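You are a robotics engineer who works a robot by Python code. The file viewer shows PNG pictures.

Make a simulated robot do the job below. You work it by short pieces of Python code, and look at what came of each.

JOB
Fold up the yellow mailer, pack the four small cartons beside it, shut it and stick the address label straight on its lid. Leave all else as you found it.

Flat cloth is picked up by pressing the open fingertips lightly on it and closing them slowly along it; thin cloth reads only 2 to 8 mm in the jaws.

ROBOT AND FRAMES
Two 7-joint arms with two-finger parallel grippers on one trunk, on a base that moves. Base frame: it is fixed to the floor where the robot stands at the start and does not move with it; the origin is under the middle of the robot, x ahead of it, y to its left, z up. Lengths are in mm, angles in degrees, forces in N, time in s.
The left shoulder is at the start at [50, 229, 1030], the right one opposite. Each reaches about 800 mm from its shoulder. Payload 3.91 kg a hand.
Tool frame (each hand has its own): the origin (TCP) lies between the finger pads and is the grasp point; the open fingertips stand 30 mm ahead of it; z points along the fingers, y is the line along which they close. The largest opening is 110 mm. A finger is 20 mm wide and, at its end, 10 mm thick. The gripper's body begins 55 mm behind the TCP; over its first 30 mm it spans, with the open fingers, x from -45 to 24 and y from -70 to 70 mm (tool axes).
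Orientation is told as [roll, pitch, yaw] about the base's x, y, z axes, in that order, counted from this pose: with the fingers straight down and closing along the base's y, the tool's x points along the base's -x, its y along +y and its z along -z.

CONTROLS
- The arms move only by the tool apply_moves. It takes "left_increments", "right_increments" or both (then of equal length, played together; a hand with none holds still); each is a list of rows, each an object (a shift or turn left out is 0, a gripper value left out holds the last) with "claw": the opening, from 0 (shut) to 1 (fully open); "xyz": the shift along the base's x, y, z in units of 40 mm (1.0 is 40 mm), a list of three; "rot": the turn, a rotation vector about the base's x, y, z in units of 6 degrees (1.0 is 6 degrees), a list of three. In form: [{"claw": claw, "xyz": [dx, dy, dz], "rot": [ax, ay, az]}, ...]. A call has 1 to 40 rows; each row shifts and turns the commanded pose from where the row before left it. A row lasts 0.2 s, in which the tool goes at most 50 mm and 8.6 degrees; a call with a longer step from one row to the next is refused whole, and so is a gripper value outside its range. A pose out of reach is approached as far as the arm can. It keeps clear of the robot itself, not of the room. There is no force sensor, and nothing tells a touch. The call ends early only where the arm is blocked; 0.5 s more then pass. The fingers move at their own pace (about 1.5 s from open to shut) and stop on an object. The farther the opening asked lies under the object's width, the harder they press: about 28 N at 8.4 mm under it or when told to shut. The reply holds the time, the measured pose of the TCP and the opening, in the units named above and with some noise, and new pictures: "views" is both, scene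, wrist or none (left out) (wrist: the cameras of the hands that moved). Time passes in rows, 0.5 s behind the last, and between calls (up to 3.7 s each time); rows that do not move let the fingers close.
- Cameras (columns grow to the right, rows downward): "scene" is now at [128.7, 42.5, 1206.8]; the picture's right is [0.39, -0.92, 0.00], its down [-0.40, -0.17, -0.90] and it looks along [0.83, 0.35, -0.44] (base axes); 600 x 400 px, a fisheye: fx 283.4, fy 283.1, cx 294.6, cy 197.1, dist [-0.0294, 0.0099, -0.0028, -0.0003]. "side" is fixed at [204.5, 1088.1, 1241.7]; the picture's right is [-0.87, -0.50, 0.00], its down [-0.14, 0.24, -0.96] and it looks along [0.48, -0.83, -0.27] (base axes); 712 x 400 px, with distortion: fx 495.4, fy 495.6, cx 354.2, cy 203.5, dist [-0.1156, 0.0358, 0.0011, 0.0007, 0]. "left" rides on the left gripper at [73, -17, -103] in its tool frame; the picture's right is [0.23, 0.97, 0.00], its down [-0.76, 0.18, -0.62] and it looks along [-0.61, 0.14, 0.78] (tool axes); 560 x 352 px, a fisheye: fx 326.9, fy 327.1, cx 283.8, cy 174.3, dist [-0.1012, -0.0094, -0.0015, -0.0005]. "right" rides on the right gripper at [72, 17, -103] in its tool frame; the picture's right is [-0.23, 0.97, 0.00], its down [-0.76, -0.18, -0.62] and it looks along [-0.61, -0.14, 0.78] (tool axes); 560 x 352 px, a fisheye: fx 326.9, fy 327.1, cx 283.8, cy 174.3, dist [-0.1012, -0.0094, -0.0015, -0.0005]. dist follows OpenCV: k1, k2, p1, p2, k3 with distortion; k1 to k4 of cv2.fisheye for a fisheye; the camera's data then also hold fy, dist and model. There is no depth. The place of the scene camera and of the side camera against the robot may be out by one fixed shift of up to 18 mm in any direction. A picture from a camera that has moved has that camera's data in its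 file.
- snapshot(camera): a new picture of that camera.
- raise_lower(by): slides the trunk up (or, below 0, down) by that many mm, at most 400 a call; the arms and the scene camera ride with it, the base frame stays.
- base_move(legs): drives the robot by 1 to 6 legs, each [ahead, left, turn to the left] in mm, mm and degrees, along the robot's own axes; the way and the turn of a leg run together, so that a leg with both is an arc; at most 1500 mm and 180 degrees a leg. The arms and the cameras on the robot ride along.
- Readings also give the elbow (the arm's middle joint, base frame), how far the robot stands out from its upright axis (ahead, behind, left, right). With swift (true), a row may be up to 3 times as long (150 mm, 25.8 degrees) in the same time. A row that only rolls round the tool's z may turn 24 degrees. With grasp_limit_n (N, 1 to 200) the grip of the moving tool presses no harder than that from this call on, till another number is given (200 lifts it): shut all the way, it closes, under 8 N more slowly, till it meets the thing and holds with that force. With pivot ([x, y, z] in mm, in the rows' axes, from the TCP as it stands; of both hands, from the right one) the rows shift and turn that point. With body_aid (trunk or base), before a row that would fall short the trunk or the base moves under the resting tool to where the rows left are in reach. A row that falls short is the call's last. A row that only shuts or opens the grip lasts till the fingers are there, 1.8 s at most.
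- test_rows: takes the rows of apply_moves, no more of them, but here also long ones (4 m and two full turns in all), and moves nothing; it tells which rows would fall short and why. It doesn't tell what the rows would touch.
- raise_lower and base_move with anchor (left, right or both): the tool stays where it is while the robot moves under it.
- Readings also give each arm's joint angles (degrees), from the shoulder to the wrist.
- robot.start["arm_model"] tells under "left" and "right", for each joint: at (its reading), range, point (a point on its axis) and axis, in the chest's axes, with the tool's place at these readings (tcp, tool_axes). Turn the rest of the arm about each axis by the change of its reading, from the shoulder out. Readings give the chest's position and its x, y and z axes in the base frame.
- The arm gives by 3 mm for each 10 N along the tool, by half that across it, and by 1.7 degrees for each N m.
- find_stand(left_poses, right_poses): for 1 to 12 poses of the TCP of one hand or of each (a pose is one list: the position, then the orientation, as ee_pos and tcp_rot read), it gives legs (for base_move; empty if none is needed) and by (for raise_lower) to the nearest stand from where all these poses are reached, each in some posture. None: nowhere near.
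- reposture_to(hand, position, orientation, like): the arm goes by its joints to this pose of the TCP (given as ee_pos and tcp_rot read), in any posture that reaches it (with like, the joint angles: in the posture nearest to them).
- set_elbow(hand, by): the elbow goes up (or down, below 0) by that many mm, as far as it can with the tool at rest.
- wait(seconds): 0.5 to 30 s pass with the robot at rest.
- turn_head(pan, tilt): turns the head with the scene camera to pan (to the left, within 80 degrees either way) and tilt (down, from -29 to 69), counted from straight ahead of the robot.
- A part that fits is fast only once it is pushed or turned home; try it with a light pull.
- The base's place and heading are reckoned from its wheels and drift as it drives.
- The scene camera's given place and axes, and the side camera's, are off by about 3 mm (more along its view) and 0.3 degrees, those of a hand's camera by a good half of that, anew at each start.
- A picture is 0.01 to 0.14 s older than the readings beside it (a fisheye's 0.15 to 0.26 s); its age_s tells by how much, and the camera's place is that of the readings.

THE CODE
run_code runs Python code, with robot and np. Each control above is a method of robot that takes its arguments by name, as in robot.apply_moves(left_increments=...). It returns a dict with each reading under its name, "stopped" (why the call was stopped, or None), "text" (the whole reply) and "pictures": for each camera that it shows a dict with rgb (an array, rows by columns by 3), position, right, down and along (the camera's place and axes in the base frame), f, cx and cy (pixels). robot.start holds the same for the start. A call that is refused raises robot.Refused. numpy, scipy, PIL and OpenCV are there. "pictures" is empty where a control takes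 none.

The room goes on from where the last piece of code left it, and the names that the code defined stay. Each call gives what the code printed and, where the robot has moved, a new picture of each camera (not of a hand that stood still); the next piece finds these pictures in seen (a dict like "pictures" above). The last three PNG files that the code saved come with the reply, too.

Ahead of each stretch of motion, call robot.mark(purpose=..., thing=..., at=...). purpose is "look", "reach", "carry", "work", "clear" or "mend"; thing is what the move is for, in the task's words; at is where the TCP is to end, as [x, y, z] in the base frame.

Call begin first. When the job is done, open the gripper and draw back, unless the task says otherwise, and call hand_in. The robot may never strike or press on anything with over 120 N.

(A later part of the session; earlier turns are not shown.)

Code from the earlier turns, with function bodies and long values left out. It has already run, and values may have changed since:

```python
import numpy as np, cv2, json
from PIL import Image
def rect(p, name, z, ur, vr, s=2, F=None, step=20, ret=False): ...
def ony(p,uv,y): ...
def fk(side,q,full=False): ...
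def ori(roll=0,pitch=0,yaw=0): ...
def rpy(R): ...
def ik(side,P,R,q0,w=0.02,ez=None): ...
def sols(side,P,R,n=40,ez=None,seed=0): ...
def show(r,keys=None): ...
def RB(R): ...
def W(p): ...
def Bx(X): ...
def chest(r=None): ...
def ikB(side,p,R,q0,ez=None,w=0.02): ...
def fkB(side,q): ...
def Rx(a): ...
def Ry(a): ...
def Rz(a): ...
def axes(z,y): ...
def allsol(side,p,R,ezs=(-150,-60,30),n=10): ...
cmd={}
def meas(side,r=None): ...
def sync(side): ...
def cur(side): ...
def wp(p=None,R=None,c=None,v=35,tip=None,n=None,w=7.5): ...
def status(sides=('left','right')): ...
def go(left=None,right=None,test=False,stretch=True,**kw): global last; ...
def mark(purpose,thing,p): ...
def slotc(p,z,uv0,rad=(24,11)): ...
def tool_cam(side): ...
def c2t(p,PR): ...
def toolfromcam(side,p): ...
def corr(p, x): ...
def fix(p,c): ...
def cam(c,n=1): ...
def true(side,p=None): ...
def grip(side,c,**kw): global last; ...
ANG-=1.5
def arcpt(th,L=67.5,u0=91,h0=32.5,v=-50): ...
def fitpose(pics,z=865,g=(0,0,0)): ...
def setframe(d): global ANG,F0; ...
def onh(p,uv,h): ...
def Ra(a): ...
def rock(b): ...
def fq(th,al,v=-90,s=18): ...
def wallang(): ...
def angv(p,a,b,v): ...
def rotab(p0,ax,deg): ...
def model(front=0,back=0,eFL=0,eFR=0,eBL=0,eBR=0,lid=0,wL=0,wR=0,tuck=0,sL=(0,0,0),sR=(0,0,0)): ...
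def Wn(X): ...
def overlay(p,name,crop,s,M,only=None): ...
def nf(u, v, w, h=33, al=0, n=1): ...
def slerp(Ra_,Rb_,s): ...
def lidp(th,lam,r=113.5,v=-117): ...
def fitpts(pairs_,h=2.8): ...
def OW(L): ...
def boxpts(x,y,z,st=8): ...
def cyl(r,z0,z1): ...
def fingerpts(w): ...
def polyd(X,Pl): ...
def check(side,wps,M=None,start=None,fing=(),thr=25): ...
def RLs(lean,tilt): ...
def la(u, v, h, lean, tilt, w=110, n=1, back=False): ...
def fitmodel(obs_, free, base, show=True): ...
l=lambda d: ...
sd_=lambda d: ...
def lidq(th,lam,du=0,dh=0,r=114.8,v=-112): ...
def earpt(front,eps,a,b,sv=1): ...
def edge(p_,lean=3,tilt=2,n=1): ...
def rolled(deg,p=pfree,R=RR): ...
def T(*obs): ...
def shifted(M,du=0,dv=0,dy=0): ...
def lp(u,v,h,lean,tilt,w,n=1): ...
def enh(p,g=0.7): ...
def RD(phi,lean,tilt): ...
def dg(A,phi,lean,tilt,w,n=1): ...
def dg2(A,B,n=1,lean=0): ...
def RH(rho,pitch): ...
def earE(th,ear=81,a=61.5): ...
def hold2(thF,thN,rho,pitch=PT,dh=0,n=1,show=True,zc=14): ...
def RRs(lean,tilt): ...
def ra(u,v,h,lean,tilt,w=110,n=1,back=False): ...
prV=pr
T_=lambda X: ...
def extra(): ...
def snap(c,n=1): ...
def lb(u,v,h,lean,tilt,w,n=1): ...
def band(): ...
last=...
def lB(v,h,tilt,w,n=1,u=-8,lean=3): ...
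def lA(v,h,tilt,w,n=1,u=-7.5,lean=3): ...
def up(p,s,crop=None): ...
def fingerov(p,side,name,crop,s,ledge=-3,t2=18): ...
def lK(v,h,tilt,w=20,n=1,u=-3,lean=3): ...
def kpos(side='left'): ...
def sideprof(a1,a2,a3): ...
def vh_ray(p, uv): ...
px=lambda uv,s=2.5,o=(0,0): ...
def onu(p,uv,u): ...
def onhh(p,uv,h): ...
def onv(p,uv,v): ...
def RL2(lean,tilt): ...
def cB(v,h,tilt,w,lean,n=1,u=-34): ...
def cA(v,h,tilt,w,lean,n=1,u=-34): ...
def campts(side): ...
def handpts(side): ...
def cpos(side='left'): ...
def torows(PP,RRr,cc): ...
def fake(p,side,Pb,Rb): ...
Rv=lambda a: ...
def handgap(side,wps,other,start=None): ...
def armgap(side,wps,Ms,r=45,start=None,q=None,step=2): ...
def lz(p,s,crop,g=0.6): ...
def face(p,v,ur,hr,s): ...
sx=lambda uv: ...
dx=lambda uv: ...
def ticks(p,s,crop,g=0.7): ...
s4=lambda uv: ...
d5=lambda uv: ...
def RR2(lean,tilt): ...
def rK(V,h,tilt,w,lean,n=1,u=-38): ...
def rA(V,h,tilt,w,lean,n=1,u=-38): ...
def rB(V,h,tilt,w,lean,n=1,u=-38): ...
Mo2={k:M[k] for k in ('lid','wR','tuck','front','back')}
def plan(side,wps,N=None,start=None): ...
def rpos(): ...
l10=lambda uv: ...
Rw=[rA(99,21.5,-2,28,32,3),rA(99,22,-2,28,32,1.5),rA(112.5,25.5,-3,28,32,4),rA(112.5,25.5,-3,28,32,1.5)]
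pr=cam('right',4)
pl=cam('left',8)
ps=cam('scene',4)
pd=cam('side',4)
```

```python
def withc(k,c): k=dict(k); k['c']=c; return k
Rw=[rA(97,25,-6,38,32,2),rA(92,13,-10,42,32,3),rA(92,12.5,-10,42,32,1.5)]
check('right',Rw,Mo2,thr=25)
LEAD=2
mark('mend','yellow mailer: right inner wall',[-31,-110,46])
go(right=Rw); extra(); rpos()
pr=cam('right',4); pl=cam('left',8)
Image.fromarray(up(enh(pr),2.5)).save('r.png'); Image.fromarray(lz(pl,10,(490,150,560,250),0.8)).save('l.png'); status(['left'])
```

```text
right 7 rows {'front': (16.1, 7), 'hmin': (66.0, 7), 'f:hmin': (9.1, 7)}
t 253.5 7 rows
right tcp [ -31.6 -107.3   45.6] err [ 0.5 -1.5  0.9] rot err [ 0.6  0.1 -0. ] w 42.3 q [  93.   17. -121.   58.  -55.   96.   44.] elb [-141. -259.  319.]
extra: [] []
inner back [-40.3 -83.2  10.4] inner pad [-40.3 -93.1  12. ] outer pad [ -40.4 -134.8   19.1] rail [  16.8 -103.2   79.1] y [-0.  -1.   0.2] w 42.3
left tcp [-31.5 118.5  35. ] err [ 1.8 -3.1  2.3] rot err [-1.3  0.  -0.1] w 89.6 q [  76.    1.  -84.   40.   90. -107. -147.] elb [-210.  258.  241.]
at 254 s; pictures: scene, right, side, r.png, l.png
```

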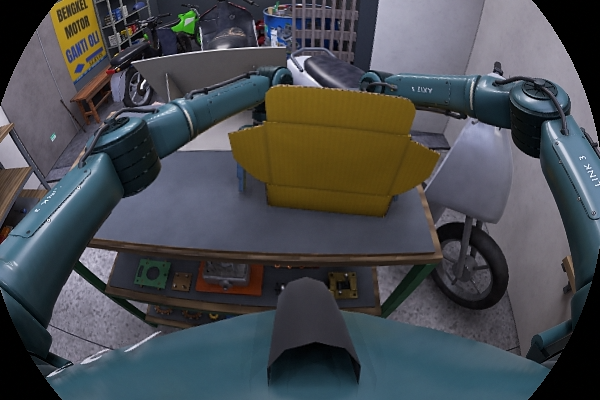

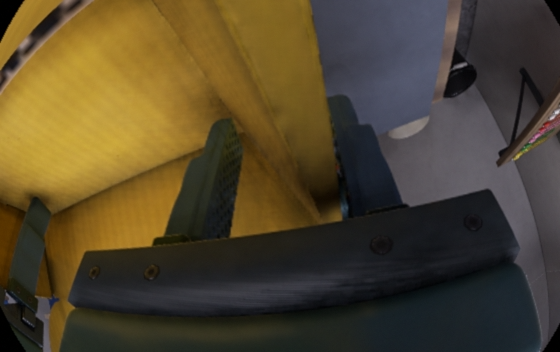

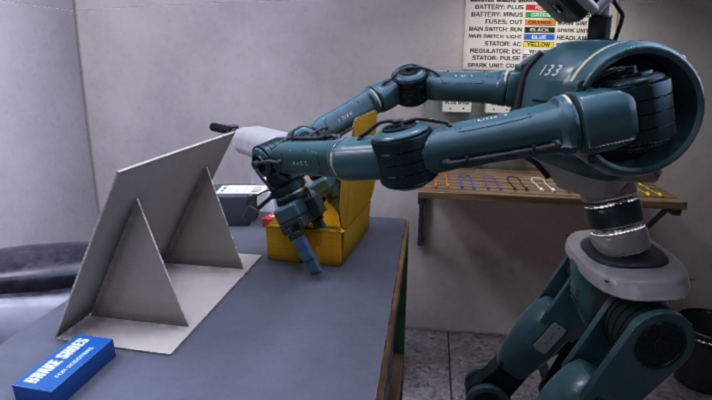

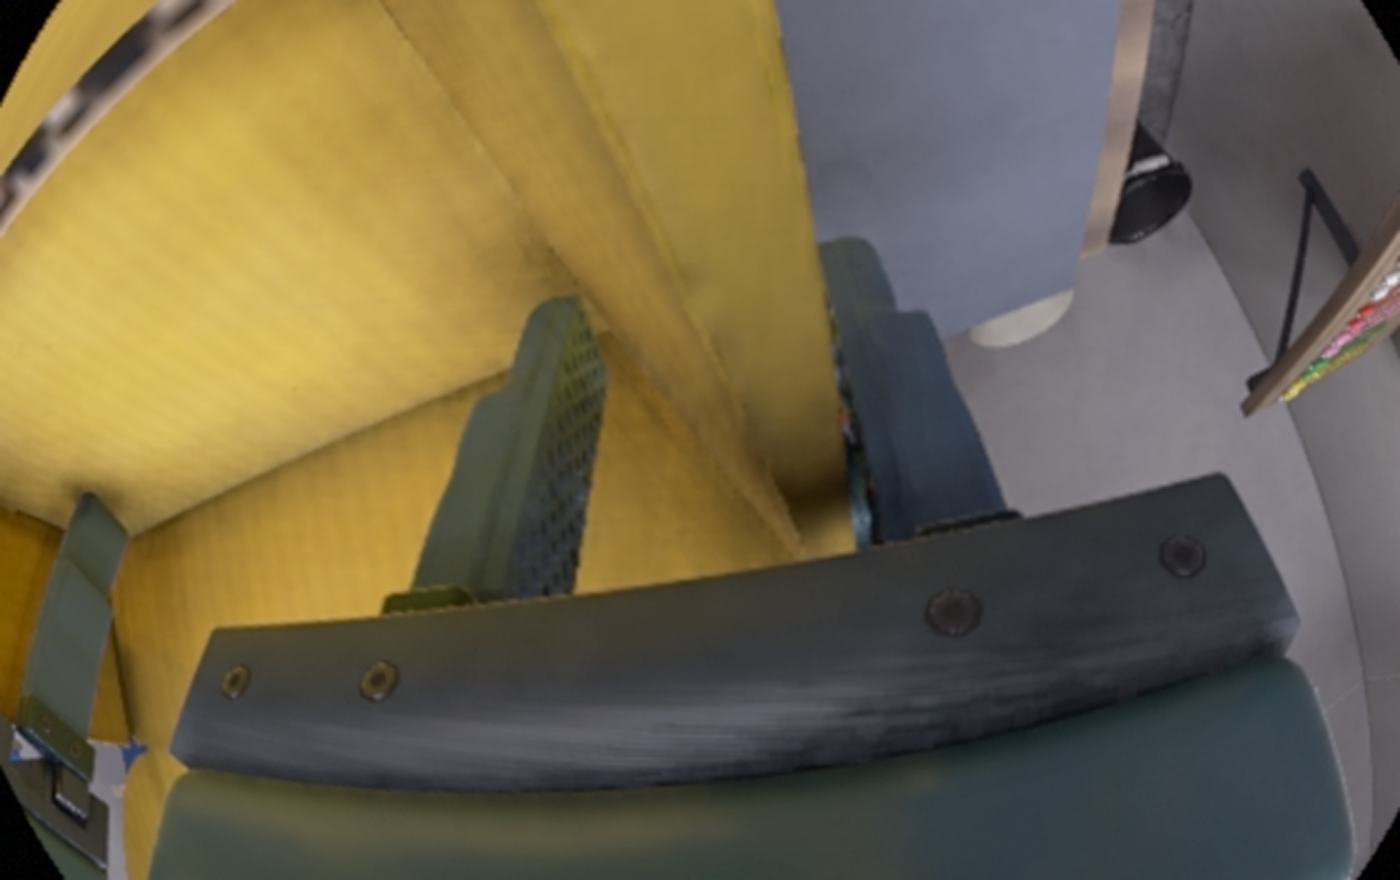

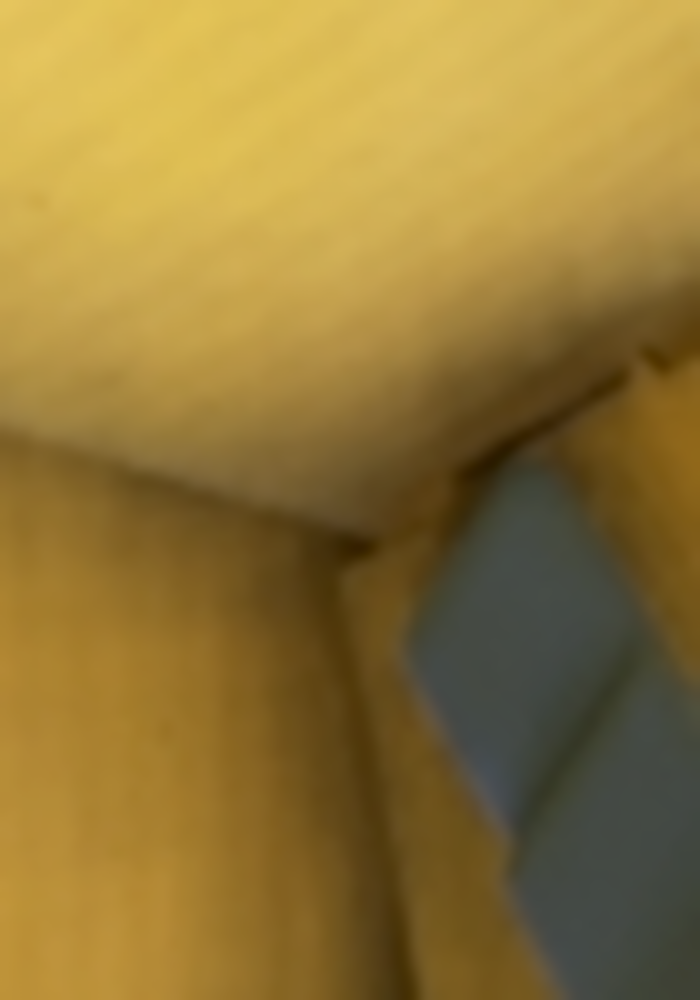

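```python
Rw=[withc(rA(100,13.5,-9.5,32,32,1.5),27),withc(rA(114.5,17.5,-5,11,32,3.5),2),rA(114.5,17.5,-5,11,32,2.5)]; Rw[-1]['c']=2
LEAD=1
mark('work','yellow mailer: right inner wall',[-31,-117,48])
go(right=Rw); extra(); rpos()
pr=cam('right',4); pl=cam('left',8)
Image.fromarray(up(enh(pr),2.5)).save('r.png'); Image.fromarray(lz(pl,10,(490,150,560,250),0.8)).save('l.png'); status(['left'])
```

```text
t 255.3 8 rows
right tcp [ -30.5 -117.2   47. ] err [ 1.6 -1.4  0.1] rot err [ 2.5  0.1 -0.4] w 10.1 q [  93.   22. -119.   61.  -54.   93.   40.] elb [-143. -283.  321.]
extra: [] []
inner back [ -37.8 -102.9   16.2] inner pad [ -37.8 -112.9   16.6] outer pad [ -37.9 -123.    17.1] rail [  19.1 -115.4   81.5] y [-0. -1.  0.] w 10.1
left tcp [-31.5 118.6  35. ] err [ 1.8 -3.   2.3] rot err [-1.1  0.1  0.1] w 89.6 q [  76.    1.  -84.   40.   90. -107. -147.] elb [-210.  258.  241.]
at 255 s; pictures: scene, right, side, r.png, l.png
```

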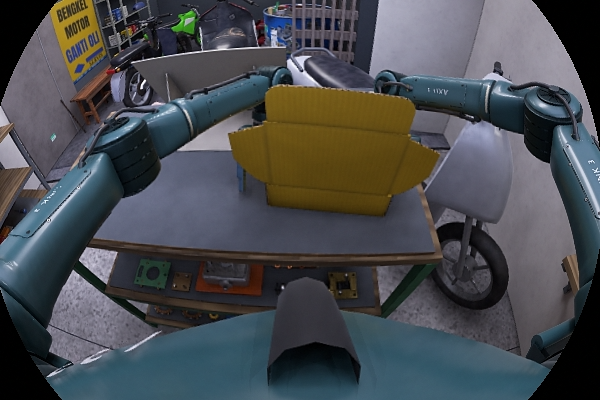

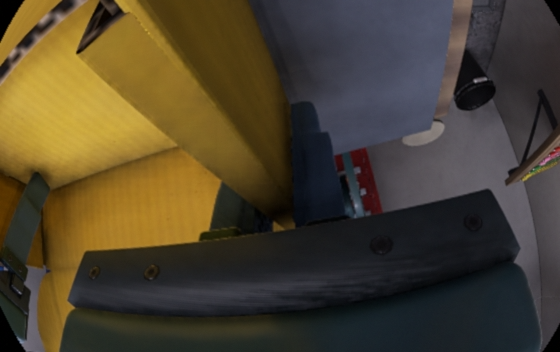

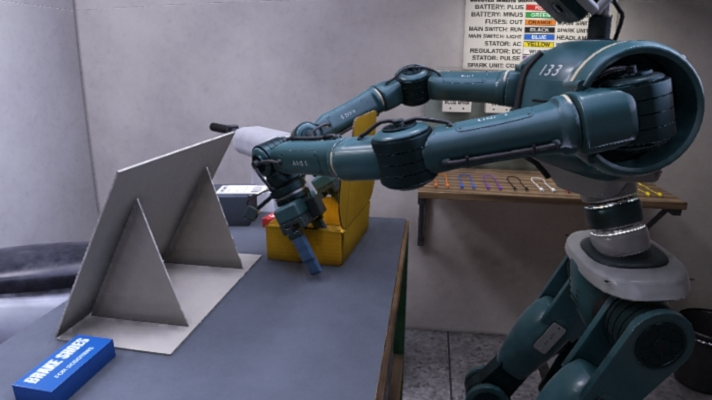

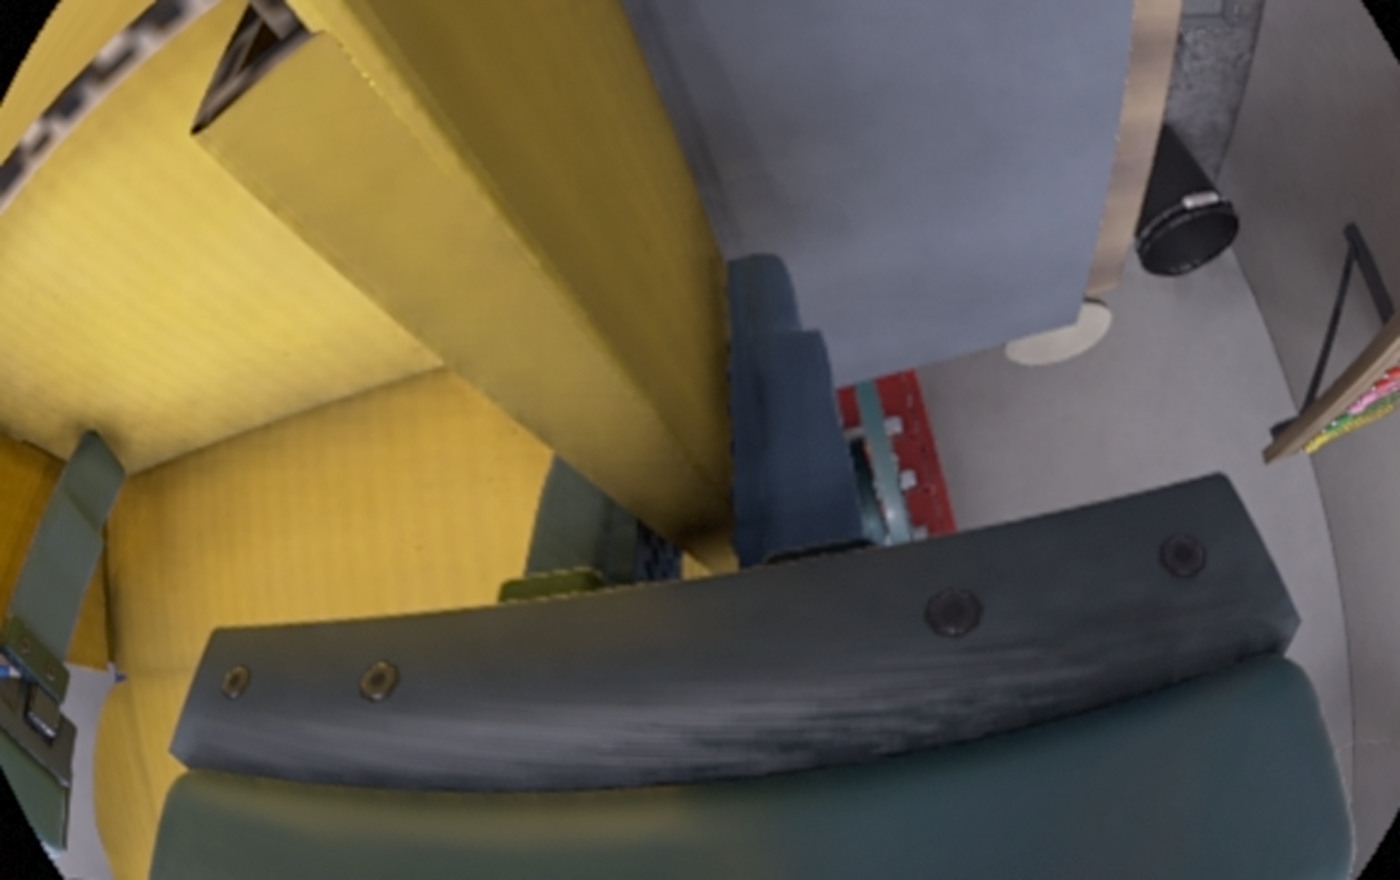

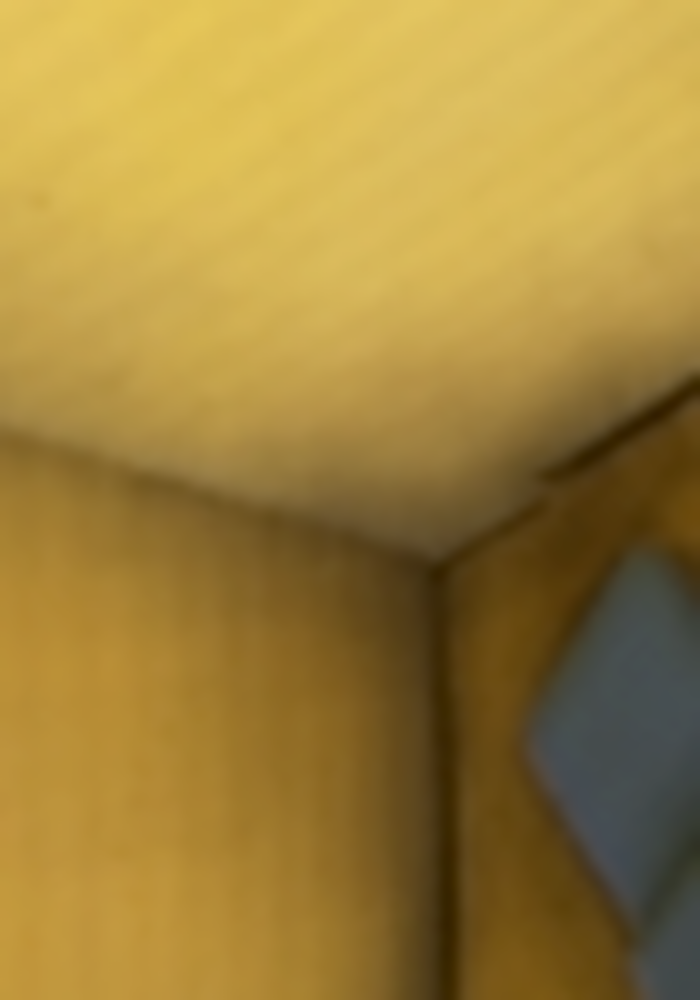

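```python
pc,Rc=cur('right'); TP=np.array([24,5,-55.]); pv=pc+Rc@TP; print(pv)
Rw=[wp(pv+[0,0,-4],RR2(33,-4),c=7,tip=TP,n=2),wp(pv+[-2,0,-25],RR2(34,-4),c=7,tip=TP,n=5),wp(pv+[-2,0,-25],tip=TP,n=1),wp(pv+[-2,-1,-22],RR2(34,0),c=16,tip=[24,8,-55],n=3),wp(pv+[-2,-1,-21],tip=[24,8,-55],n=2.5)]
LEAD=0
mark('work','yellow mailer: right inner wall tabs',[-33,-116,30])
go(right=Rw); extra(); rpos()
pr=cam('right',4); pl=cam('left',8)
Image.fromarray(up(enh(pr),2.5)).save('r.png'); Image.fromarray(lz(pl,10,(490,150,560,250),0.8)).save('l.png'); status(['left'])
```

```text
[  17.4 -117.8   81.1]
t 258.2 14 rows
right tcp [ -30.9 -115.2   34.6] err [ 4.4 -4.4  6.6] rot err [ 0.6 -1.4 -0.8] w 16.3 q [  91.   22. -120.   60.  -52.   91.   37.] elb [-145. -284.  312.]
extra: [] []
inner back [-38.6 -96.9   5.3] inner pad [ -38.7 -106.9    5.2] outer pad [ -38.9 -123.2    5. ] rail [  18.8 -116.3   69.2] y [-0. -1. -0.] w 16.3
left tcp [-31.7 118.6  35.1] err [ 1.6 -3.   2.4] rot err [-1.  -0.3  0.1] w 89.5 q [  76.    1.  -84.   40.   90. -107. -147.] elb [-209.  257.  242.]
at 258 s; pictures: scene, right, side, r.png, l.png
```

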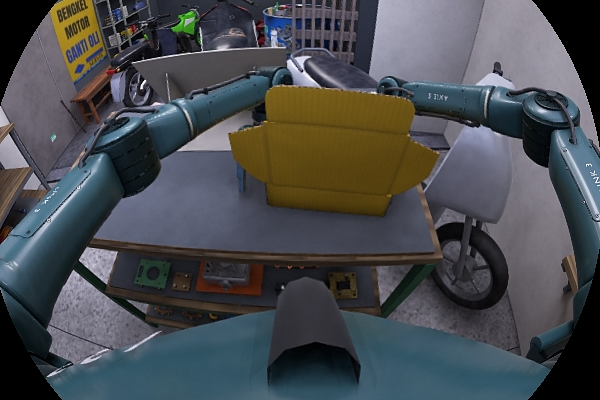

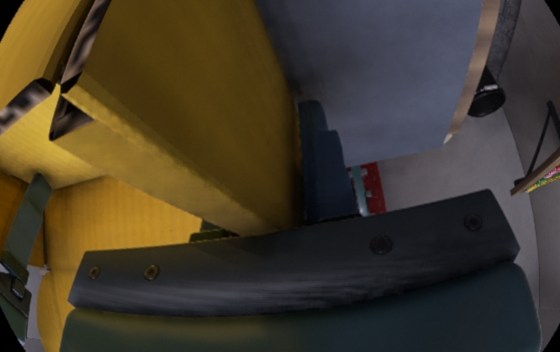

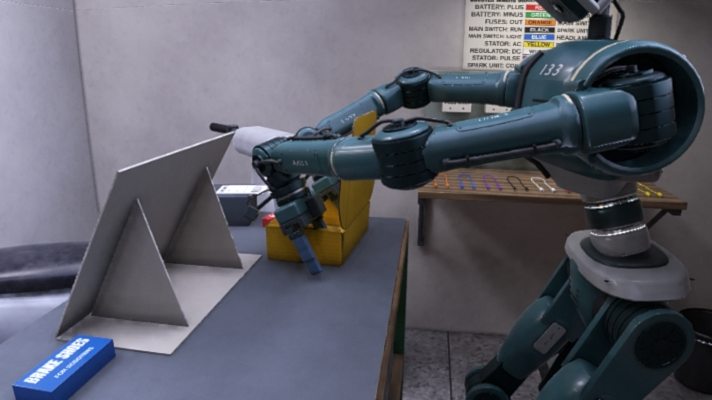

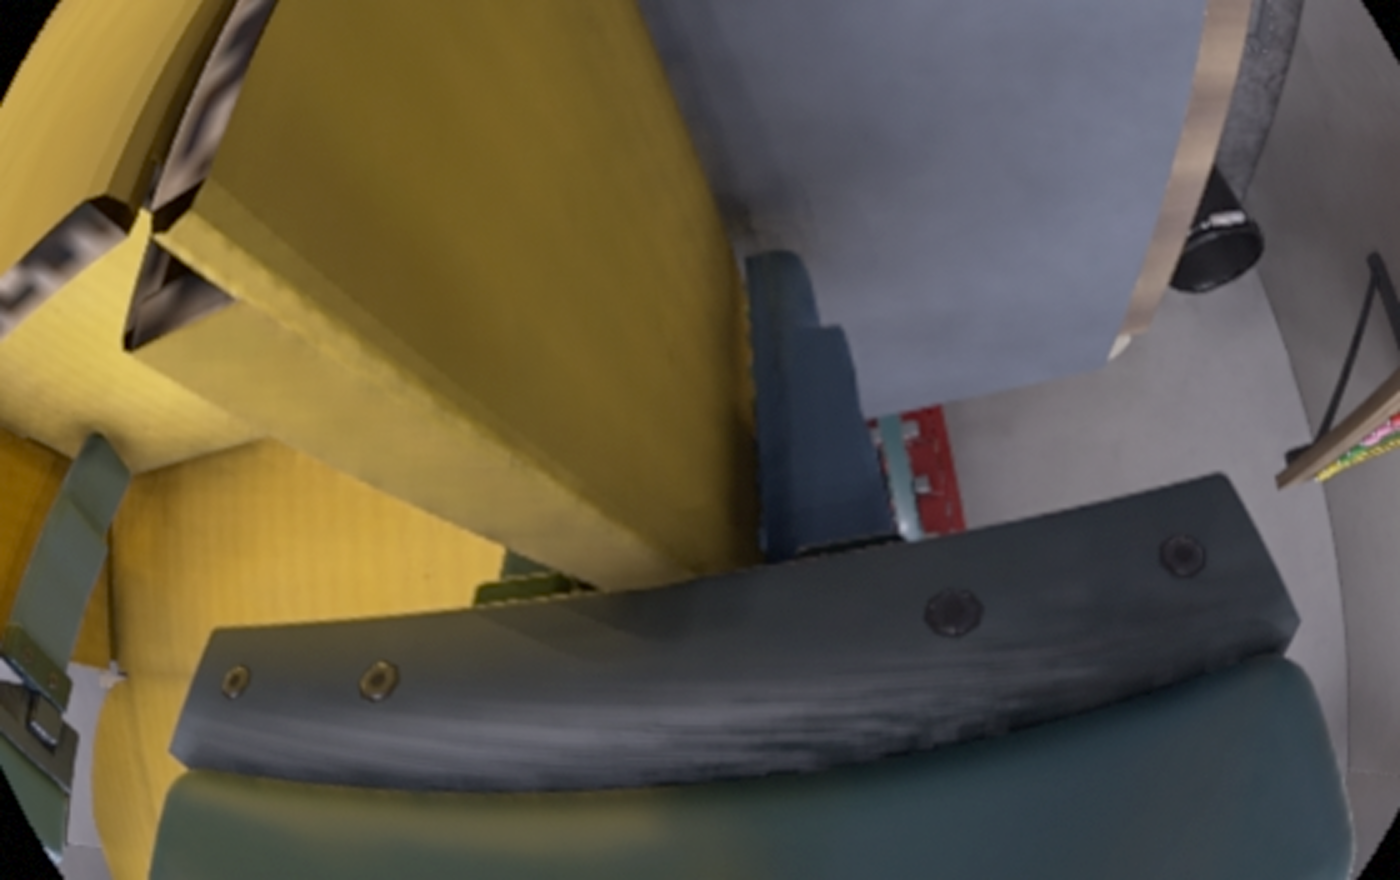

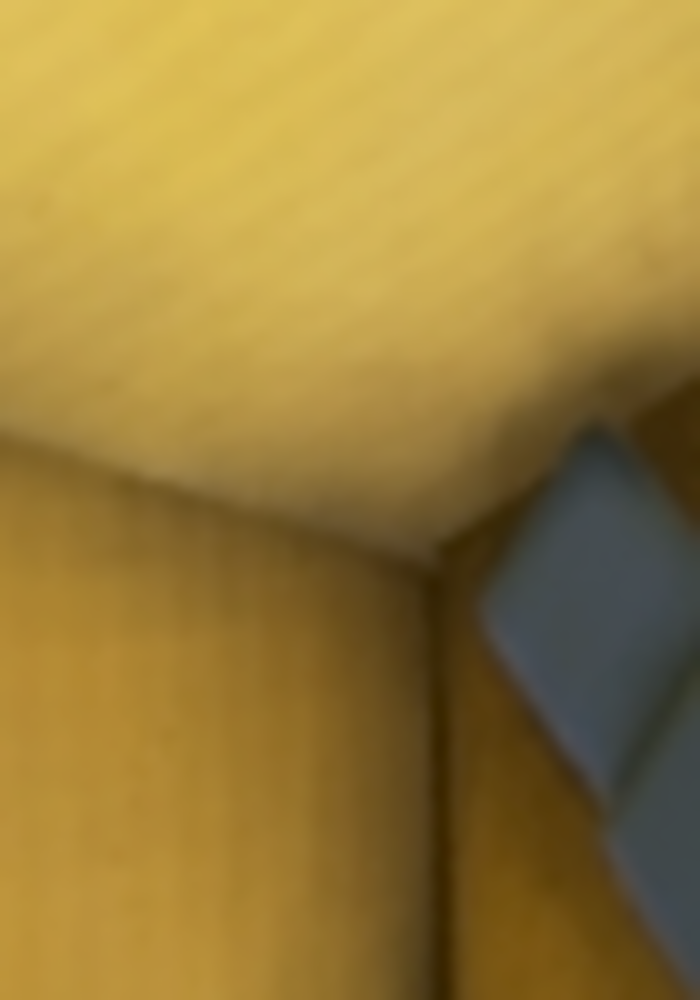

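```python
print('start stands out',robot.start.get('stands out'),'now',last['stands out'],'ANG',ANG)
c,A=chest(); print('chest',Bx(c),'shoulders',Bx(c+A@[50,229,0]),Bx(c+A@[50,-229,0]),'base',Bx(np.array([239.1,118.2,0])))
for nm,P_ in (('red',[(187,-149,895),(165,-231,895),(184,-233,895),(209,-154,895)]),('blue',[(308,504,898),(254,506,898),(247,392,898),(303,389,898)]),('green',[(61,556,873),(48,515,873),(111,494,873)]),('white',[(-47,576,873),(-64,549,873),(-17,518,873)]),('label',[(208,-174,949),(221,-254,949),(334,-237,949),(322,-162,949)])):
    print(nm,np.round(Bx(OW(P_))).tolist())
ps=cam('scene',4); pd=cam('side',4)
print('bench front',onhh(ps,(108,249),-2),onhh(ps,(250,256),-2),onhh(ps,(440,259),-2))
Image.fromarray(ticks(pd,2,(0,0,712,400))).save('d.png')
```

```text
start stands out [456.0, 295.0, 538.0, 394.0] now [651.0, 295.0, 295.0, 403.0] ANG 15.380243517244782
chest [-531.2   -3.4  316.7] shoulders [-510.8  230.1  316.9] [-452.5 -224.1  316.7] base [-535.    -4.9 -862. ]
red [[152.0, -62.0, 21.0], [141.0, -146.0, 21.0], [160.0, -145.0, 21.0], [174.0, -64.0, 21.0]]
blue [[185.0, 602.0, 24.0], [131.0, 596.0, 24.0], [139.0, 483.0, 24.0], [195.0, 487.0, 24.0]]
green [[-67.0, 620.0, -1.0], [-74.0, 578.0, -1.0], [-9.0, 566.0, -1.0]]
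white [[-177.0, 626.0, -1.0], [-190.0, 597.0, -1.0], [-139.0, 572.0, -1.0]]
label [[176.0, -84.0, 75.0], [199.0, -161.0, 75.0], [309.0, -129.0, 75.0], [287.0, -57.0, 75.0]]
bench front [-230.7  427.7   -2. ] [-186.8  122.5   -2. ] [-159.4 -232.4   -2. ]
at 258 s; pictures: d.png
```

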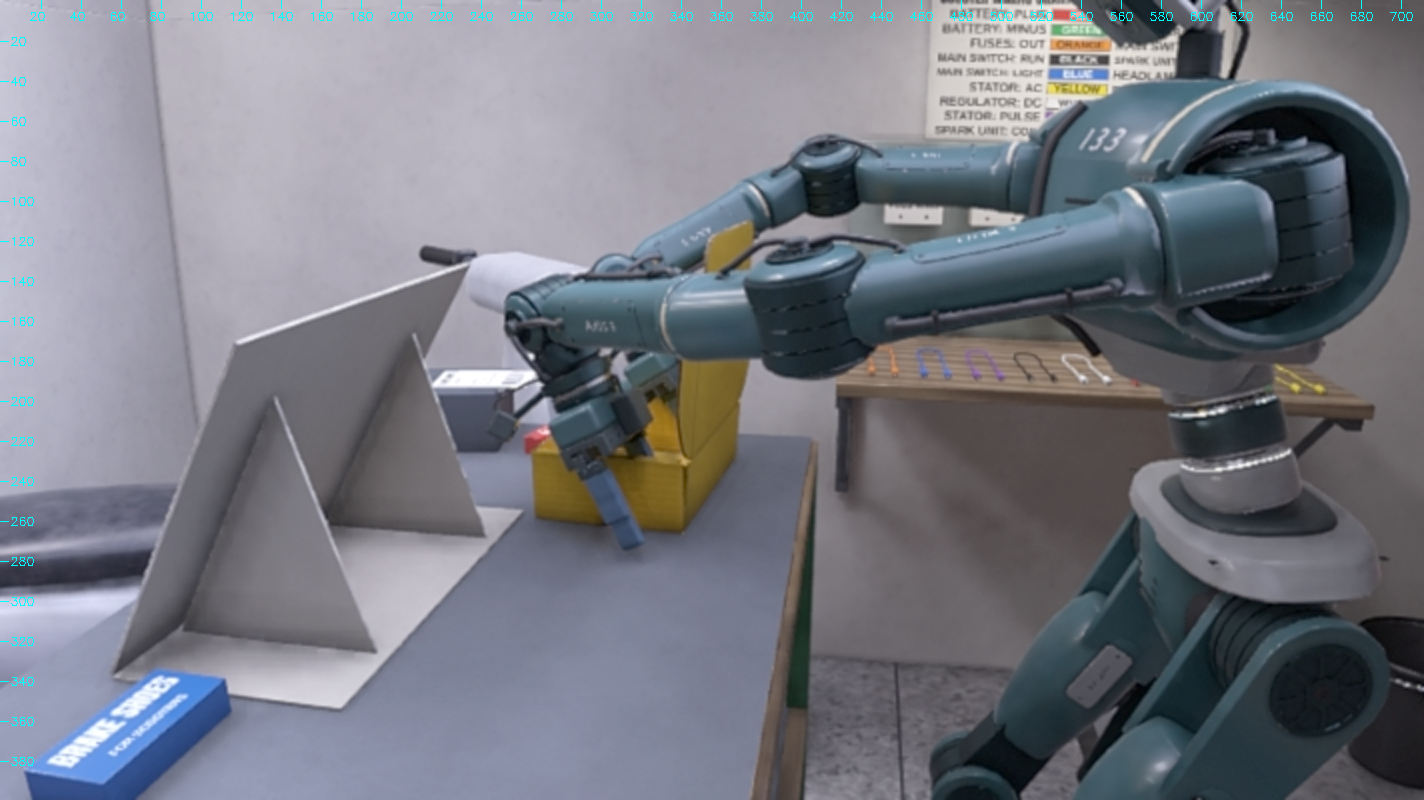

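```python
def HV(yaw,lean=0,tilt=0): return Rz(yaw)@Rx(tilt)@Ry(lean)@ori(0,0,180)   # hand down, camera towards azimuth yaw, wrist leaning towards the camera's side
pc,Rc=cur('right'); print(pc,cur('left')[0])
Rw=[wp(pc+[1,-2,14],c=30,n=2.5),wp(pc+[12,-4,50],RR2(27,0),c=42,n=2),wp([25,-116,126],HV(-2,10),c=75,n=3.5),wp([112,-106,116],HV(-7,-10),c=108,n=4),wp([136,-103,100],HV(-8.5,-15),c=108,n=2),wp([137,-103,97],n=1.5)]
Lw=[cA(75,10,-2,90,27,2,-38),cA(78,50,0,90,22,2,-28),wp([0,135,128],HV(4,10),n=2.5),wp([-40,290,160],HV(45),n=6),wp([-250,480,170],HV(130),n=11)]
M=shifted(model(front=88,back=87,lid=-1,eFR=90,eFL=90,eBL=90,eBR=90,sL=(90,90,90),sR=(90,90,90)),1,-4,0)
Mb={k:M[k] for k in ('lid','wL','wR','tuck','front','back','oL','oR')}
check('right',Rw,Mb,fing=('front',),thr=30); armgap('right',Rw,Mb,r=38); check('left',Lw,Mb,fing=('front','back','wL'),thr=30); armgap('left',Lw,Mb,r=35)
go(left=Lw,right=Rw,stretch=False,test=True);
```

```text
[ -35.2 -110.8   28. ] [-33.3 121.6  32.7]
right 16 rows {'front': (6.3, 0), 'f:front': (20.8, 11), 'oR': (1.3, 2), 'hmin': (51.6, 0), 'f:hmin': (-2.5, 0)}
forearm {} q end [ 101.   17. -123.   56.  -76.   62.   52.]
left 24 rows {'signboard': (8.4, 8), 'gusR': (21.7, 0), 'front': (16.5, 0), 'f:back': (17.2, 0), 'oL': (2.4, 0), 'hmin': (67.7, 0), 'f:hmin': (-0.9, 0)}
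forearm {'wL': (6.4, 0)} q end [ 80.  92. -72. 115.  94. -97. -35.]
24 rows; every row is in reach
at 258 s; pictures: scene, side
```

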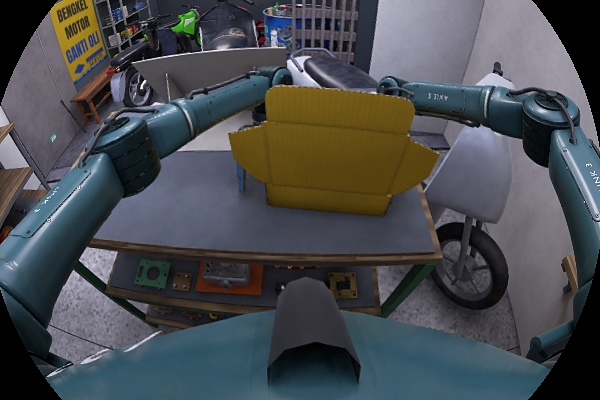

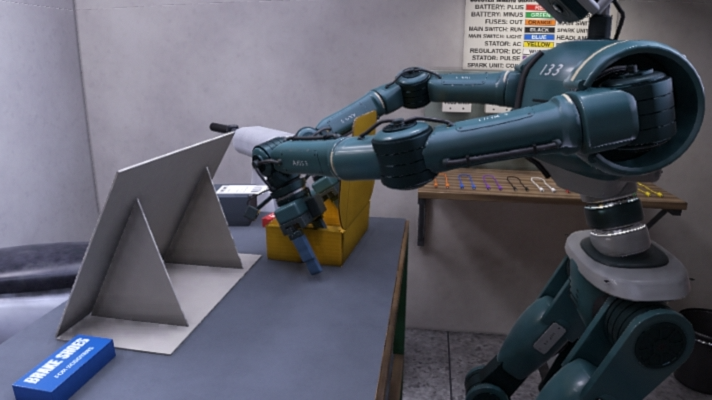

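```python
Lw=[wp(cur('left')[0],n=3),cA(75,10,-2,90,26,1.5,-38),cA(78,50,0,90,17,2,-32),wp([-18,137,128],HV(3,6),n=2.5),wp([-55,290,155],HV(45),n=6),wp([-250,480,170],HV(130),n=11)]
check('left',Lw,Mb,fing=('front','back','wL'),thr=30)
LEAD=1
mark('reach','red carton (spark plug)',[137,-103,97])
go(left=Lw,right=Rw,stretch=False); extra()
pr=cam('right',6); pl=cam('left',6); ps=cam('scene',6); pd=cam('side',6)
Image.fromarray(ticks(pr,2.5,(0,0,560,352))).save('r.png'); Image.fromarray(ticks(pl,2.5,(0,0,560,352))).save('l.png'); Image.fromarray(ticks(pd,6,(230,110,420,280))).save('d.png')
```

```text
left 26 rows {'signboard': (29.0, 10), 'gusR': (21.7, 0), 'lid': (24.3, 7), 'wL': (23.8, 7), 'front': (16.5, 3), 'f:back': (17.2, 3), 'oL': (2.4, 0), 'hmin': (67.7, 0), 'f:hmin': (-0.9, 3)}
t 264.6 26 rows
left tcp [-250.   477.6  164.6] err [ 0.  -2.4 -5.4] rot err [-0.3  0.4  0.1] w 90.0 q [ 78.  92. -71. 115.  94. -97. -34.] elb [-540.  539.  319.]
right tcp [ 137.6 -104.2   98. ] err [ 0.6 -1.2  1. ] rot err [0.6 0.6 0.6] w 108.2 q [ 102.   18. -123.   56.  -75.   63.   51.] elb [-146. -264.  366.]
extra: [] []
at 265 s; pictures: scene, right, left, side, r.png, l.png, d.png
```

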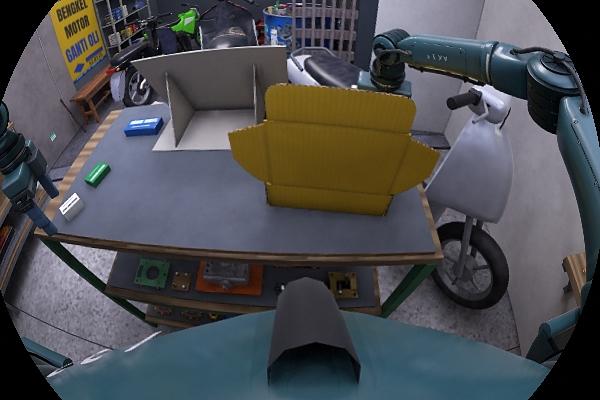

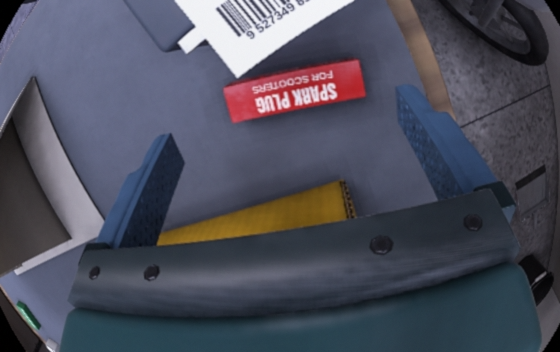

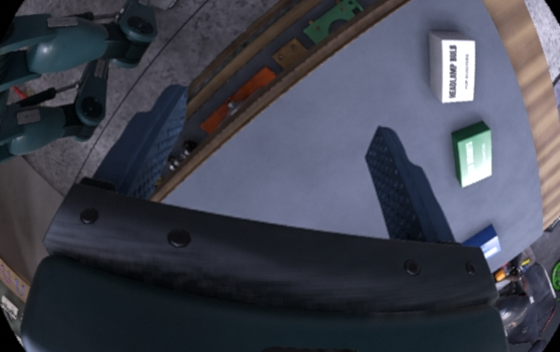

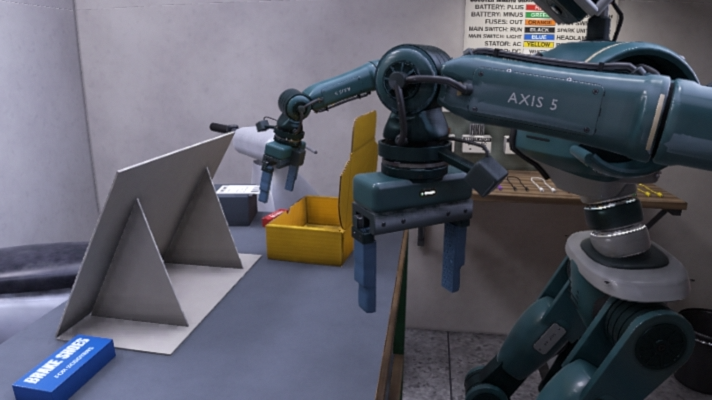

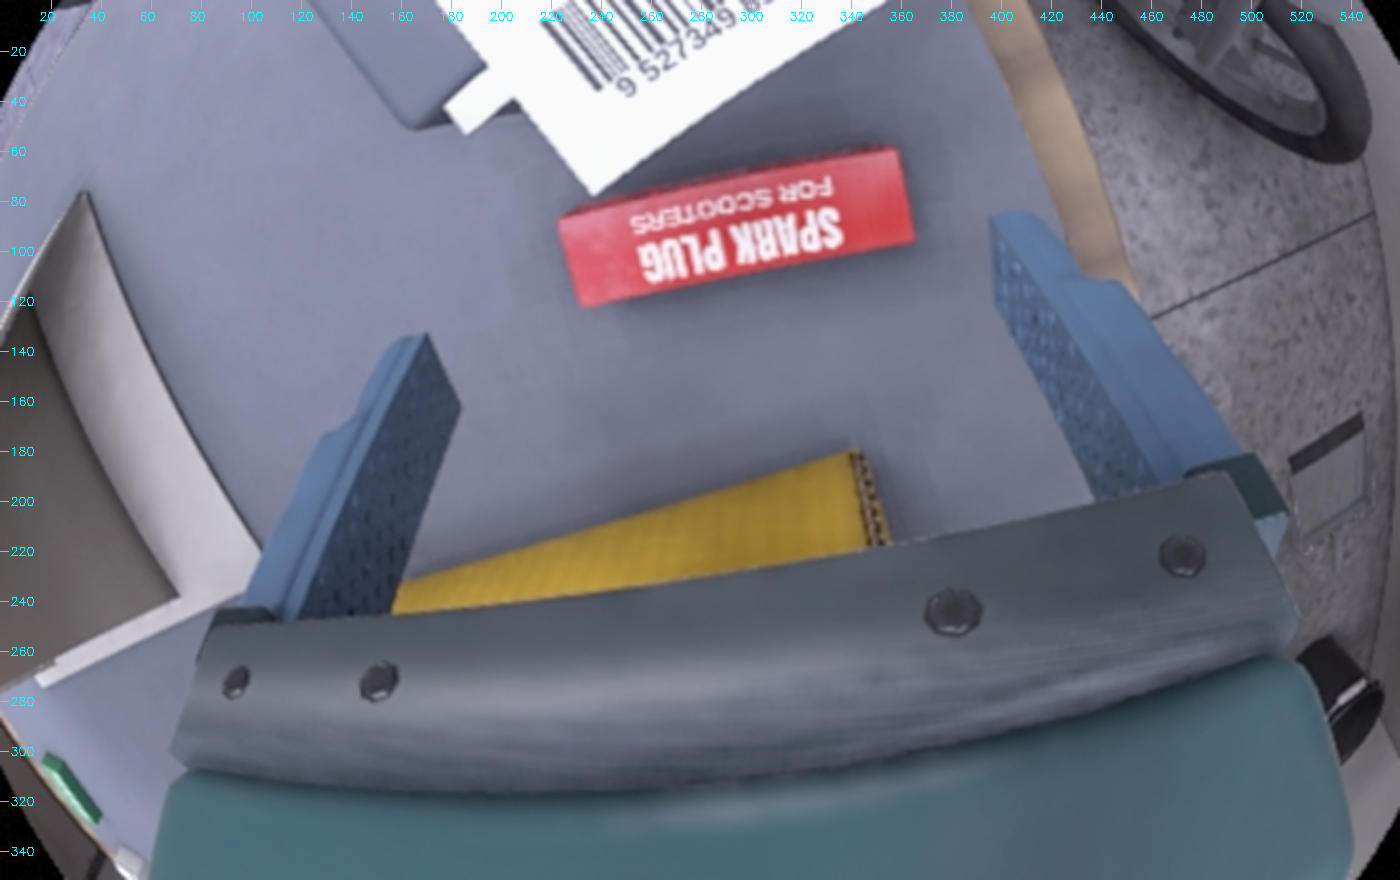

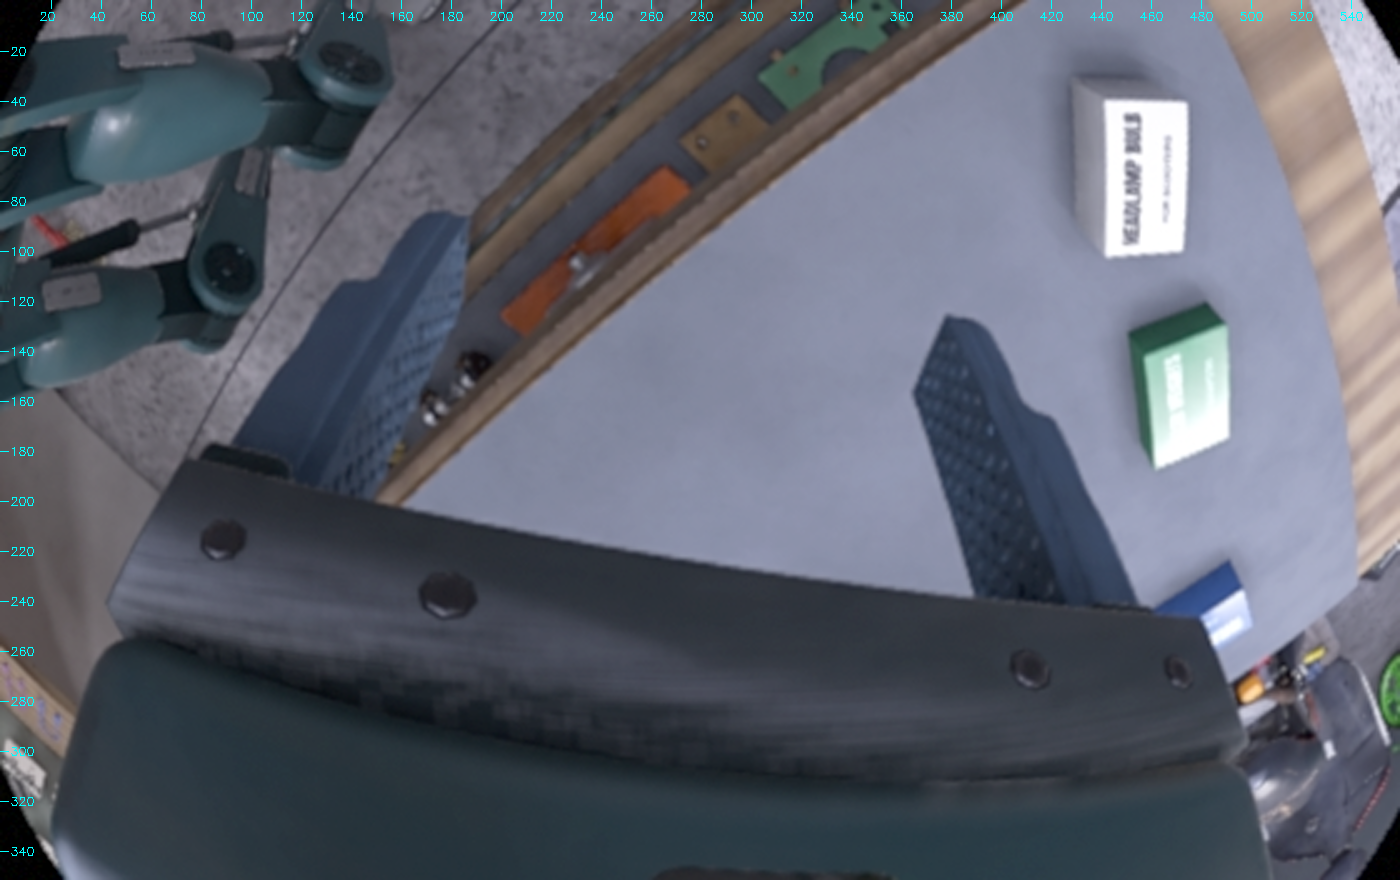

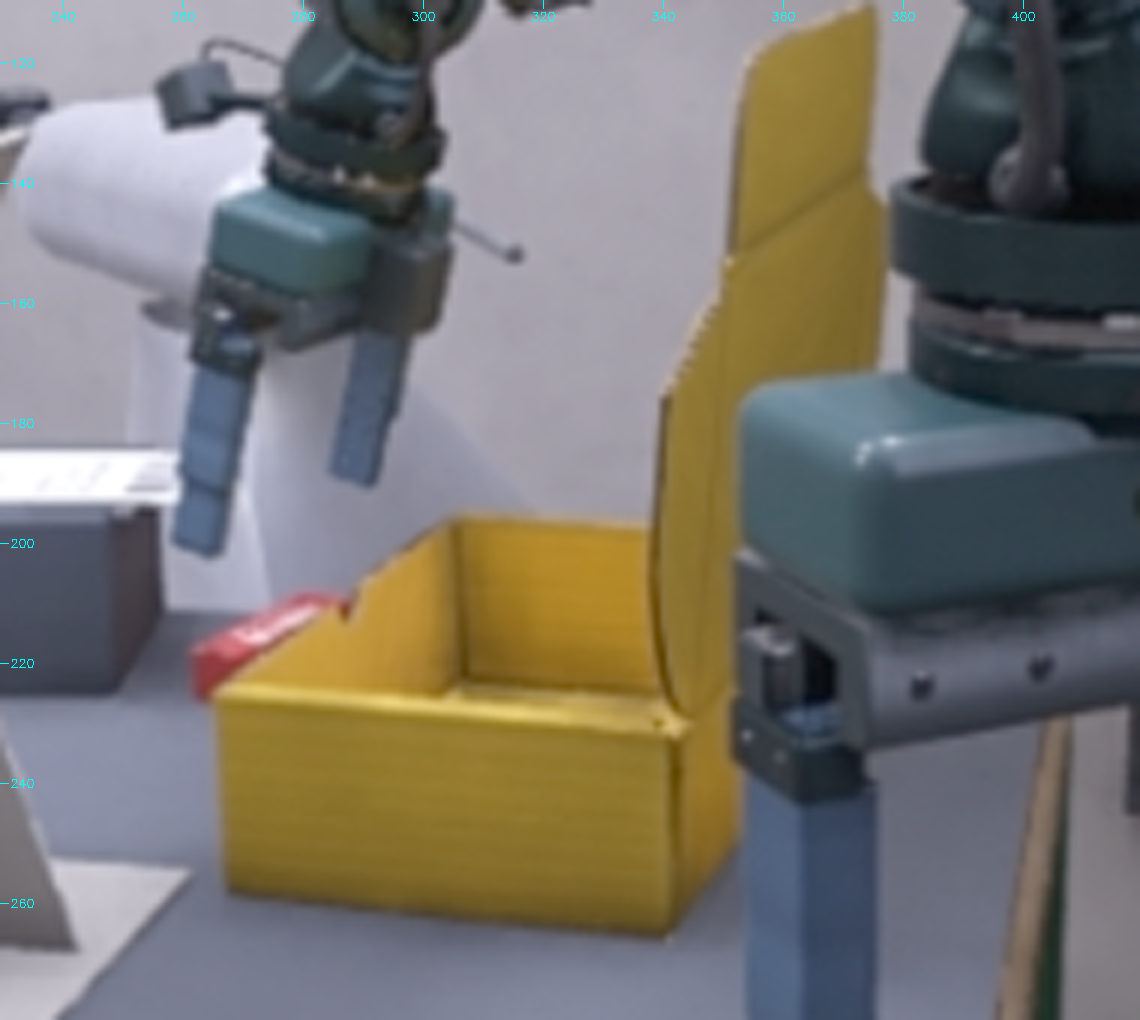

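```python
prL=pr; plC=pl; psC=ps; pdC=pd
def rectfit(P):
    P=np.array(P); c=P.mean(0); e1=(P[1]-P[0]+P[2]-P[3])/2; e2=(P[3]-P[0]+P[2]-P[1])/2
    print('centre',c,'sides',round(np.linalg.norm(e1),1),round(np.linalg.norm(e2),1),'azimuths',round(np.degrees(np.arctan2(e1[1],e1[0])),1),round(np.degrees(np.arctan2(e2[1],e2[0])),1)); return c
for h in (21,24): rectfit([onhh(pr,px(uv),h) for uv in ((559,220),(897,148),(915,240),(582,309))])
Image.fromarray(ticks(prV,6,(40,60,160,220))).save('a.png')
print('label corner',onhh(pr,px((594,196)),75),'edge',onhh(pr,px((885,0)),75),'side',onhh(pr,px((438,0)),75),'liner',onhh(pr,px((467,135)),74),onhh(pr,px((443,104)),74))
print('box corner',onhh(pr,px((862,449)),1),onhh(pr,px((400,578)),1))
for h in (30,36): rectfit([onhh(pl,px(uv),h) for uv in ((1105,99),(1106,257),(1184,252),(1187,101))])
print('white foot',onhh(pl,px((1072,78)),1),onhh(pl,px((1075,222)),1),onhh(pl,px((1150,80)),1))
for h in (18,24): rectfit([onhh(pl,px(uv),h) for uv in ((1143,356),(1156,469),(1229,437),(1227,324))])
print('green foot',onhh(pl,px((1129,333)),1),onhh(pl,px((1208,303)),1))
Image.fromarray(ticks(ps,8,(40,100,180,240))).save('s.png')
```

```text
centre [ 149.8 -110.9   21. ] sides 83.8 23.4 azimuths -97.3 172.0
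centre [ 150.3 -111.2   24. ] sides 82.5 23.0 azimuths -97.3 172.0
label corner [171.8 -94.7  75. ] edge [ 188.6 -154.2   75. ] side [219.6 -81.6  75. ] liner [192. -77.  74.] [199.7 -74.9  74. ]
box corner [  73.9 -121.4    1. ] [76.4 41.6  1. ]
centre [-159.3  600.9   30. ] sides 60.4 35.9 azimuths -25.4 64.0
centre [-163.1  599.    36. ] sides 58.8 35.0 azimuths -25.4 64.0
white foot [-193.9  597.9    1. ] [-140.9  571.5    1. ] [-178.4  629.7    1. ]
centre [-40.5 589.5  18. ] sides 68.1 45.7 azimuths -11.0 78.2
centre [-47.  587.9  24. ] sides 66.5 44.6 azimuths -11.0 78.2
green foot [-79.  574.1   1. ] [-69.9 617.9   1. ]
at 265 s; pictures: a.png, s.png
```

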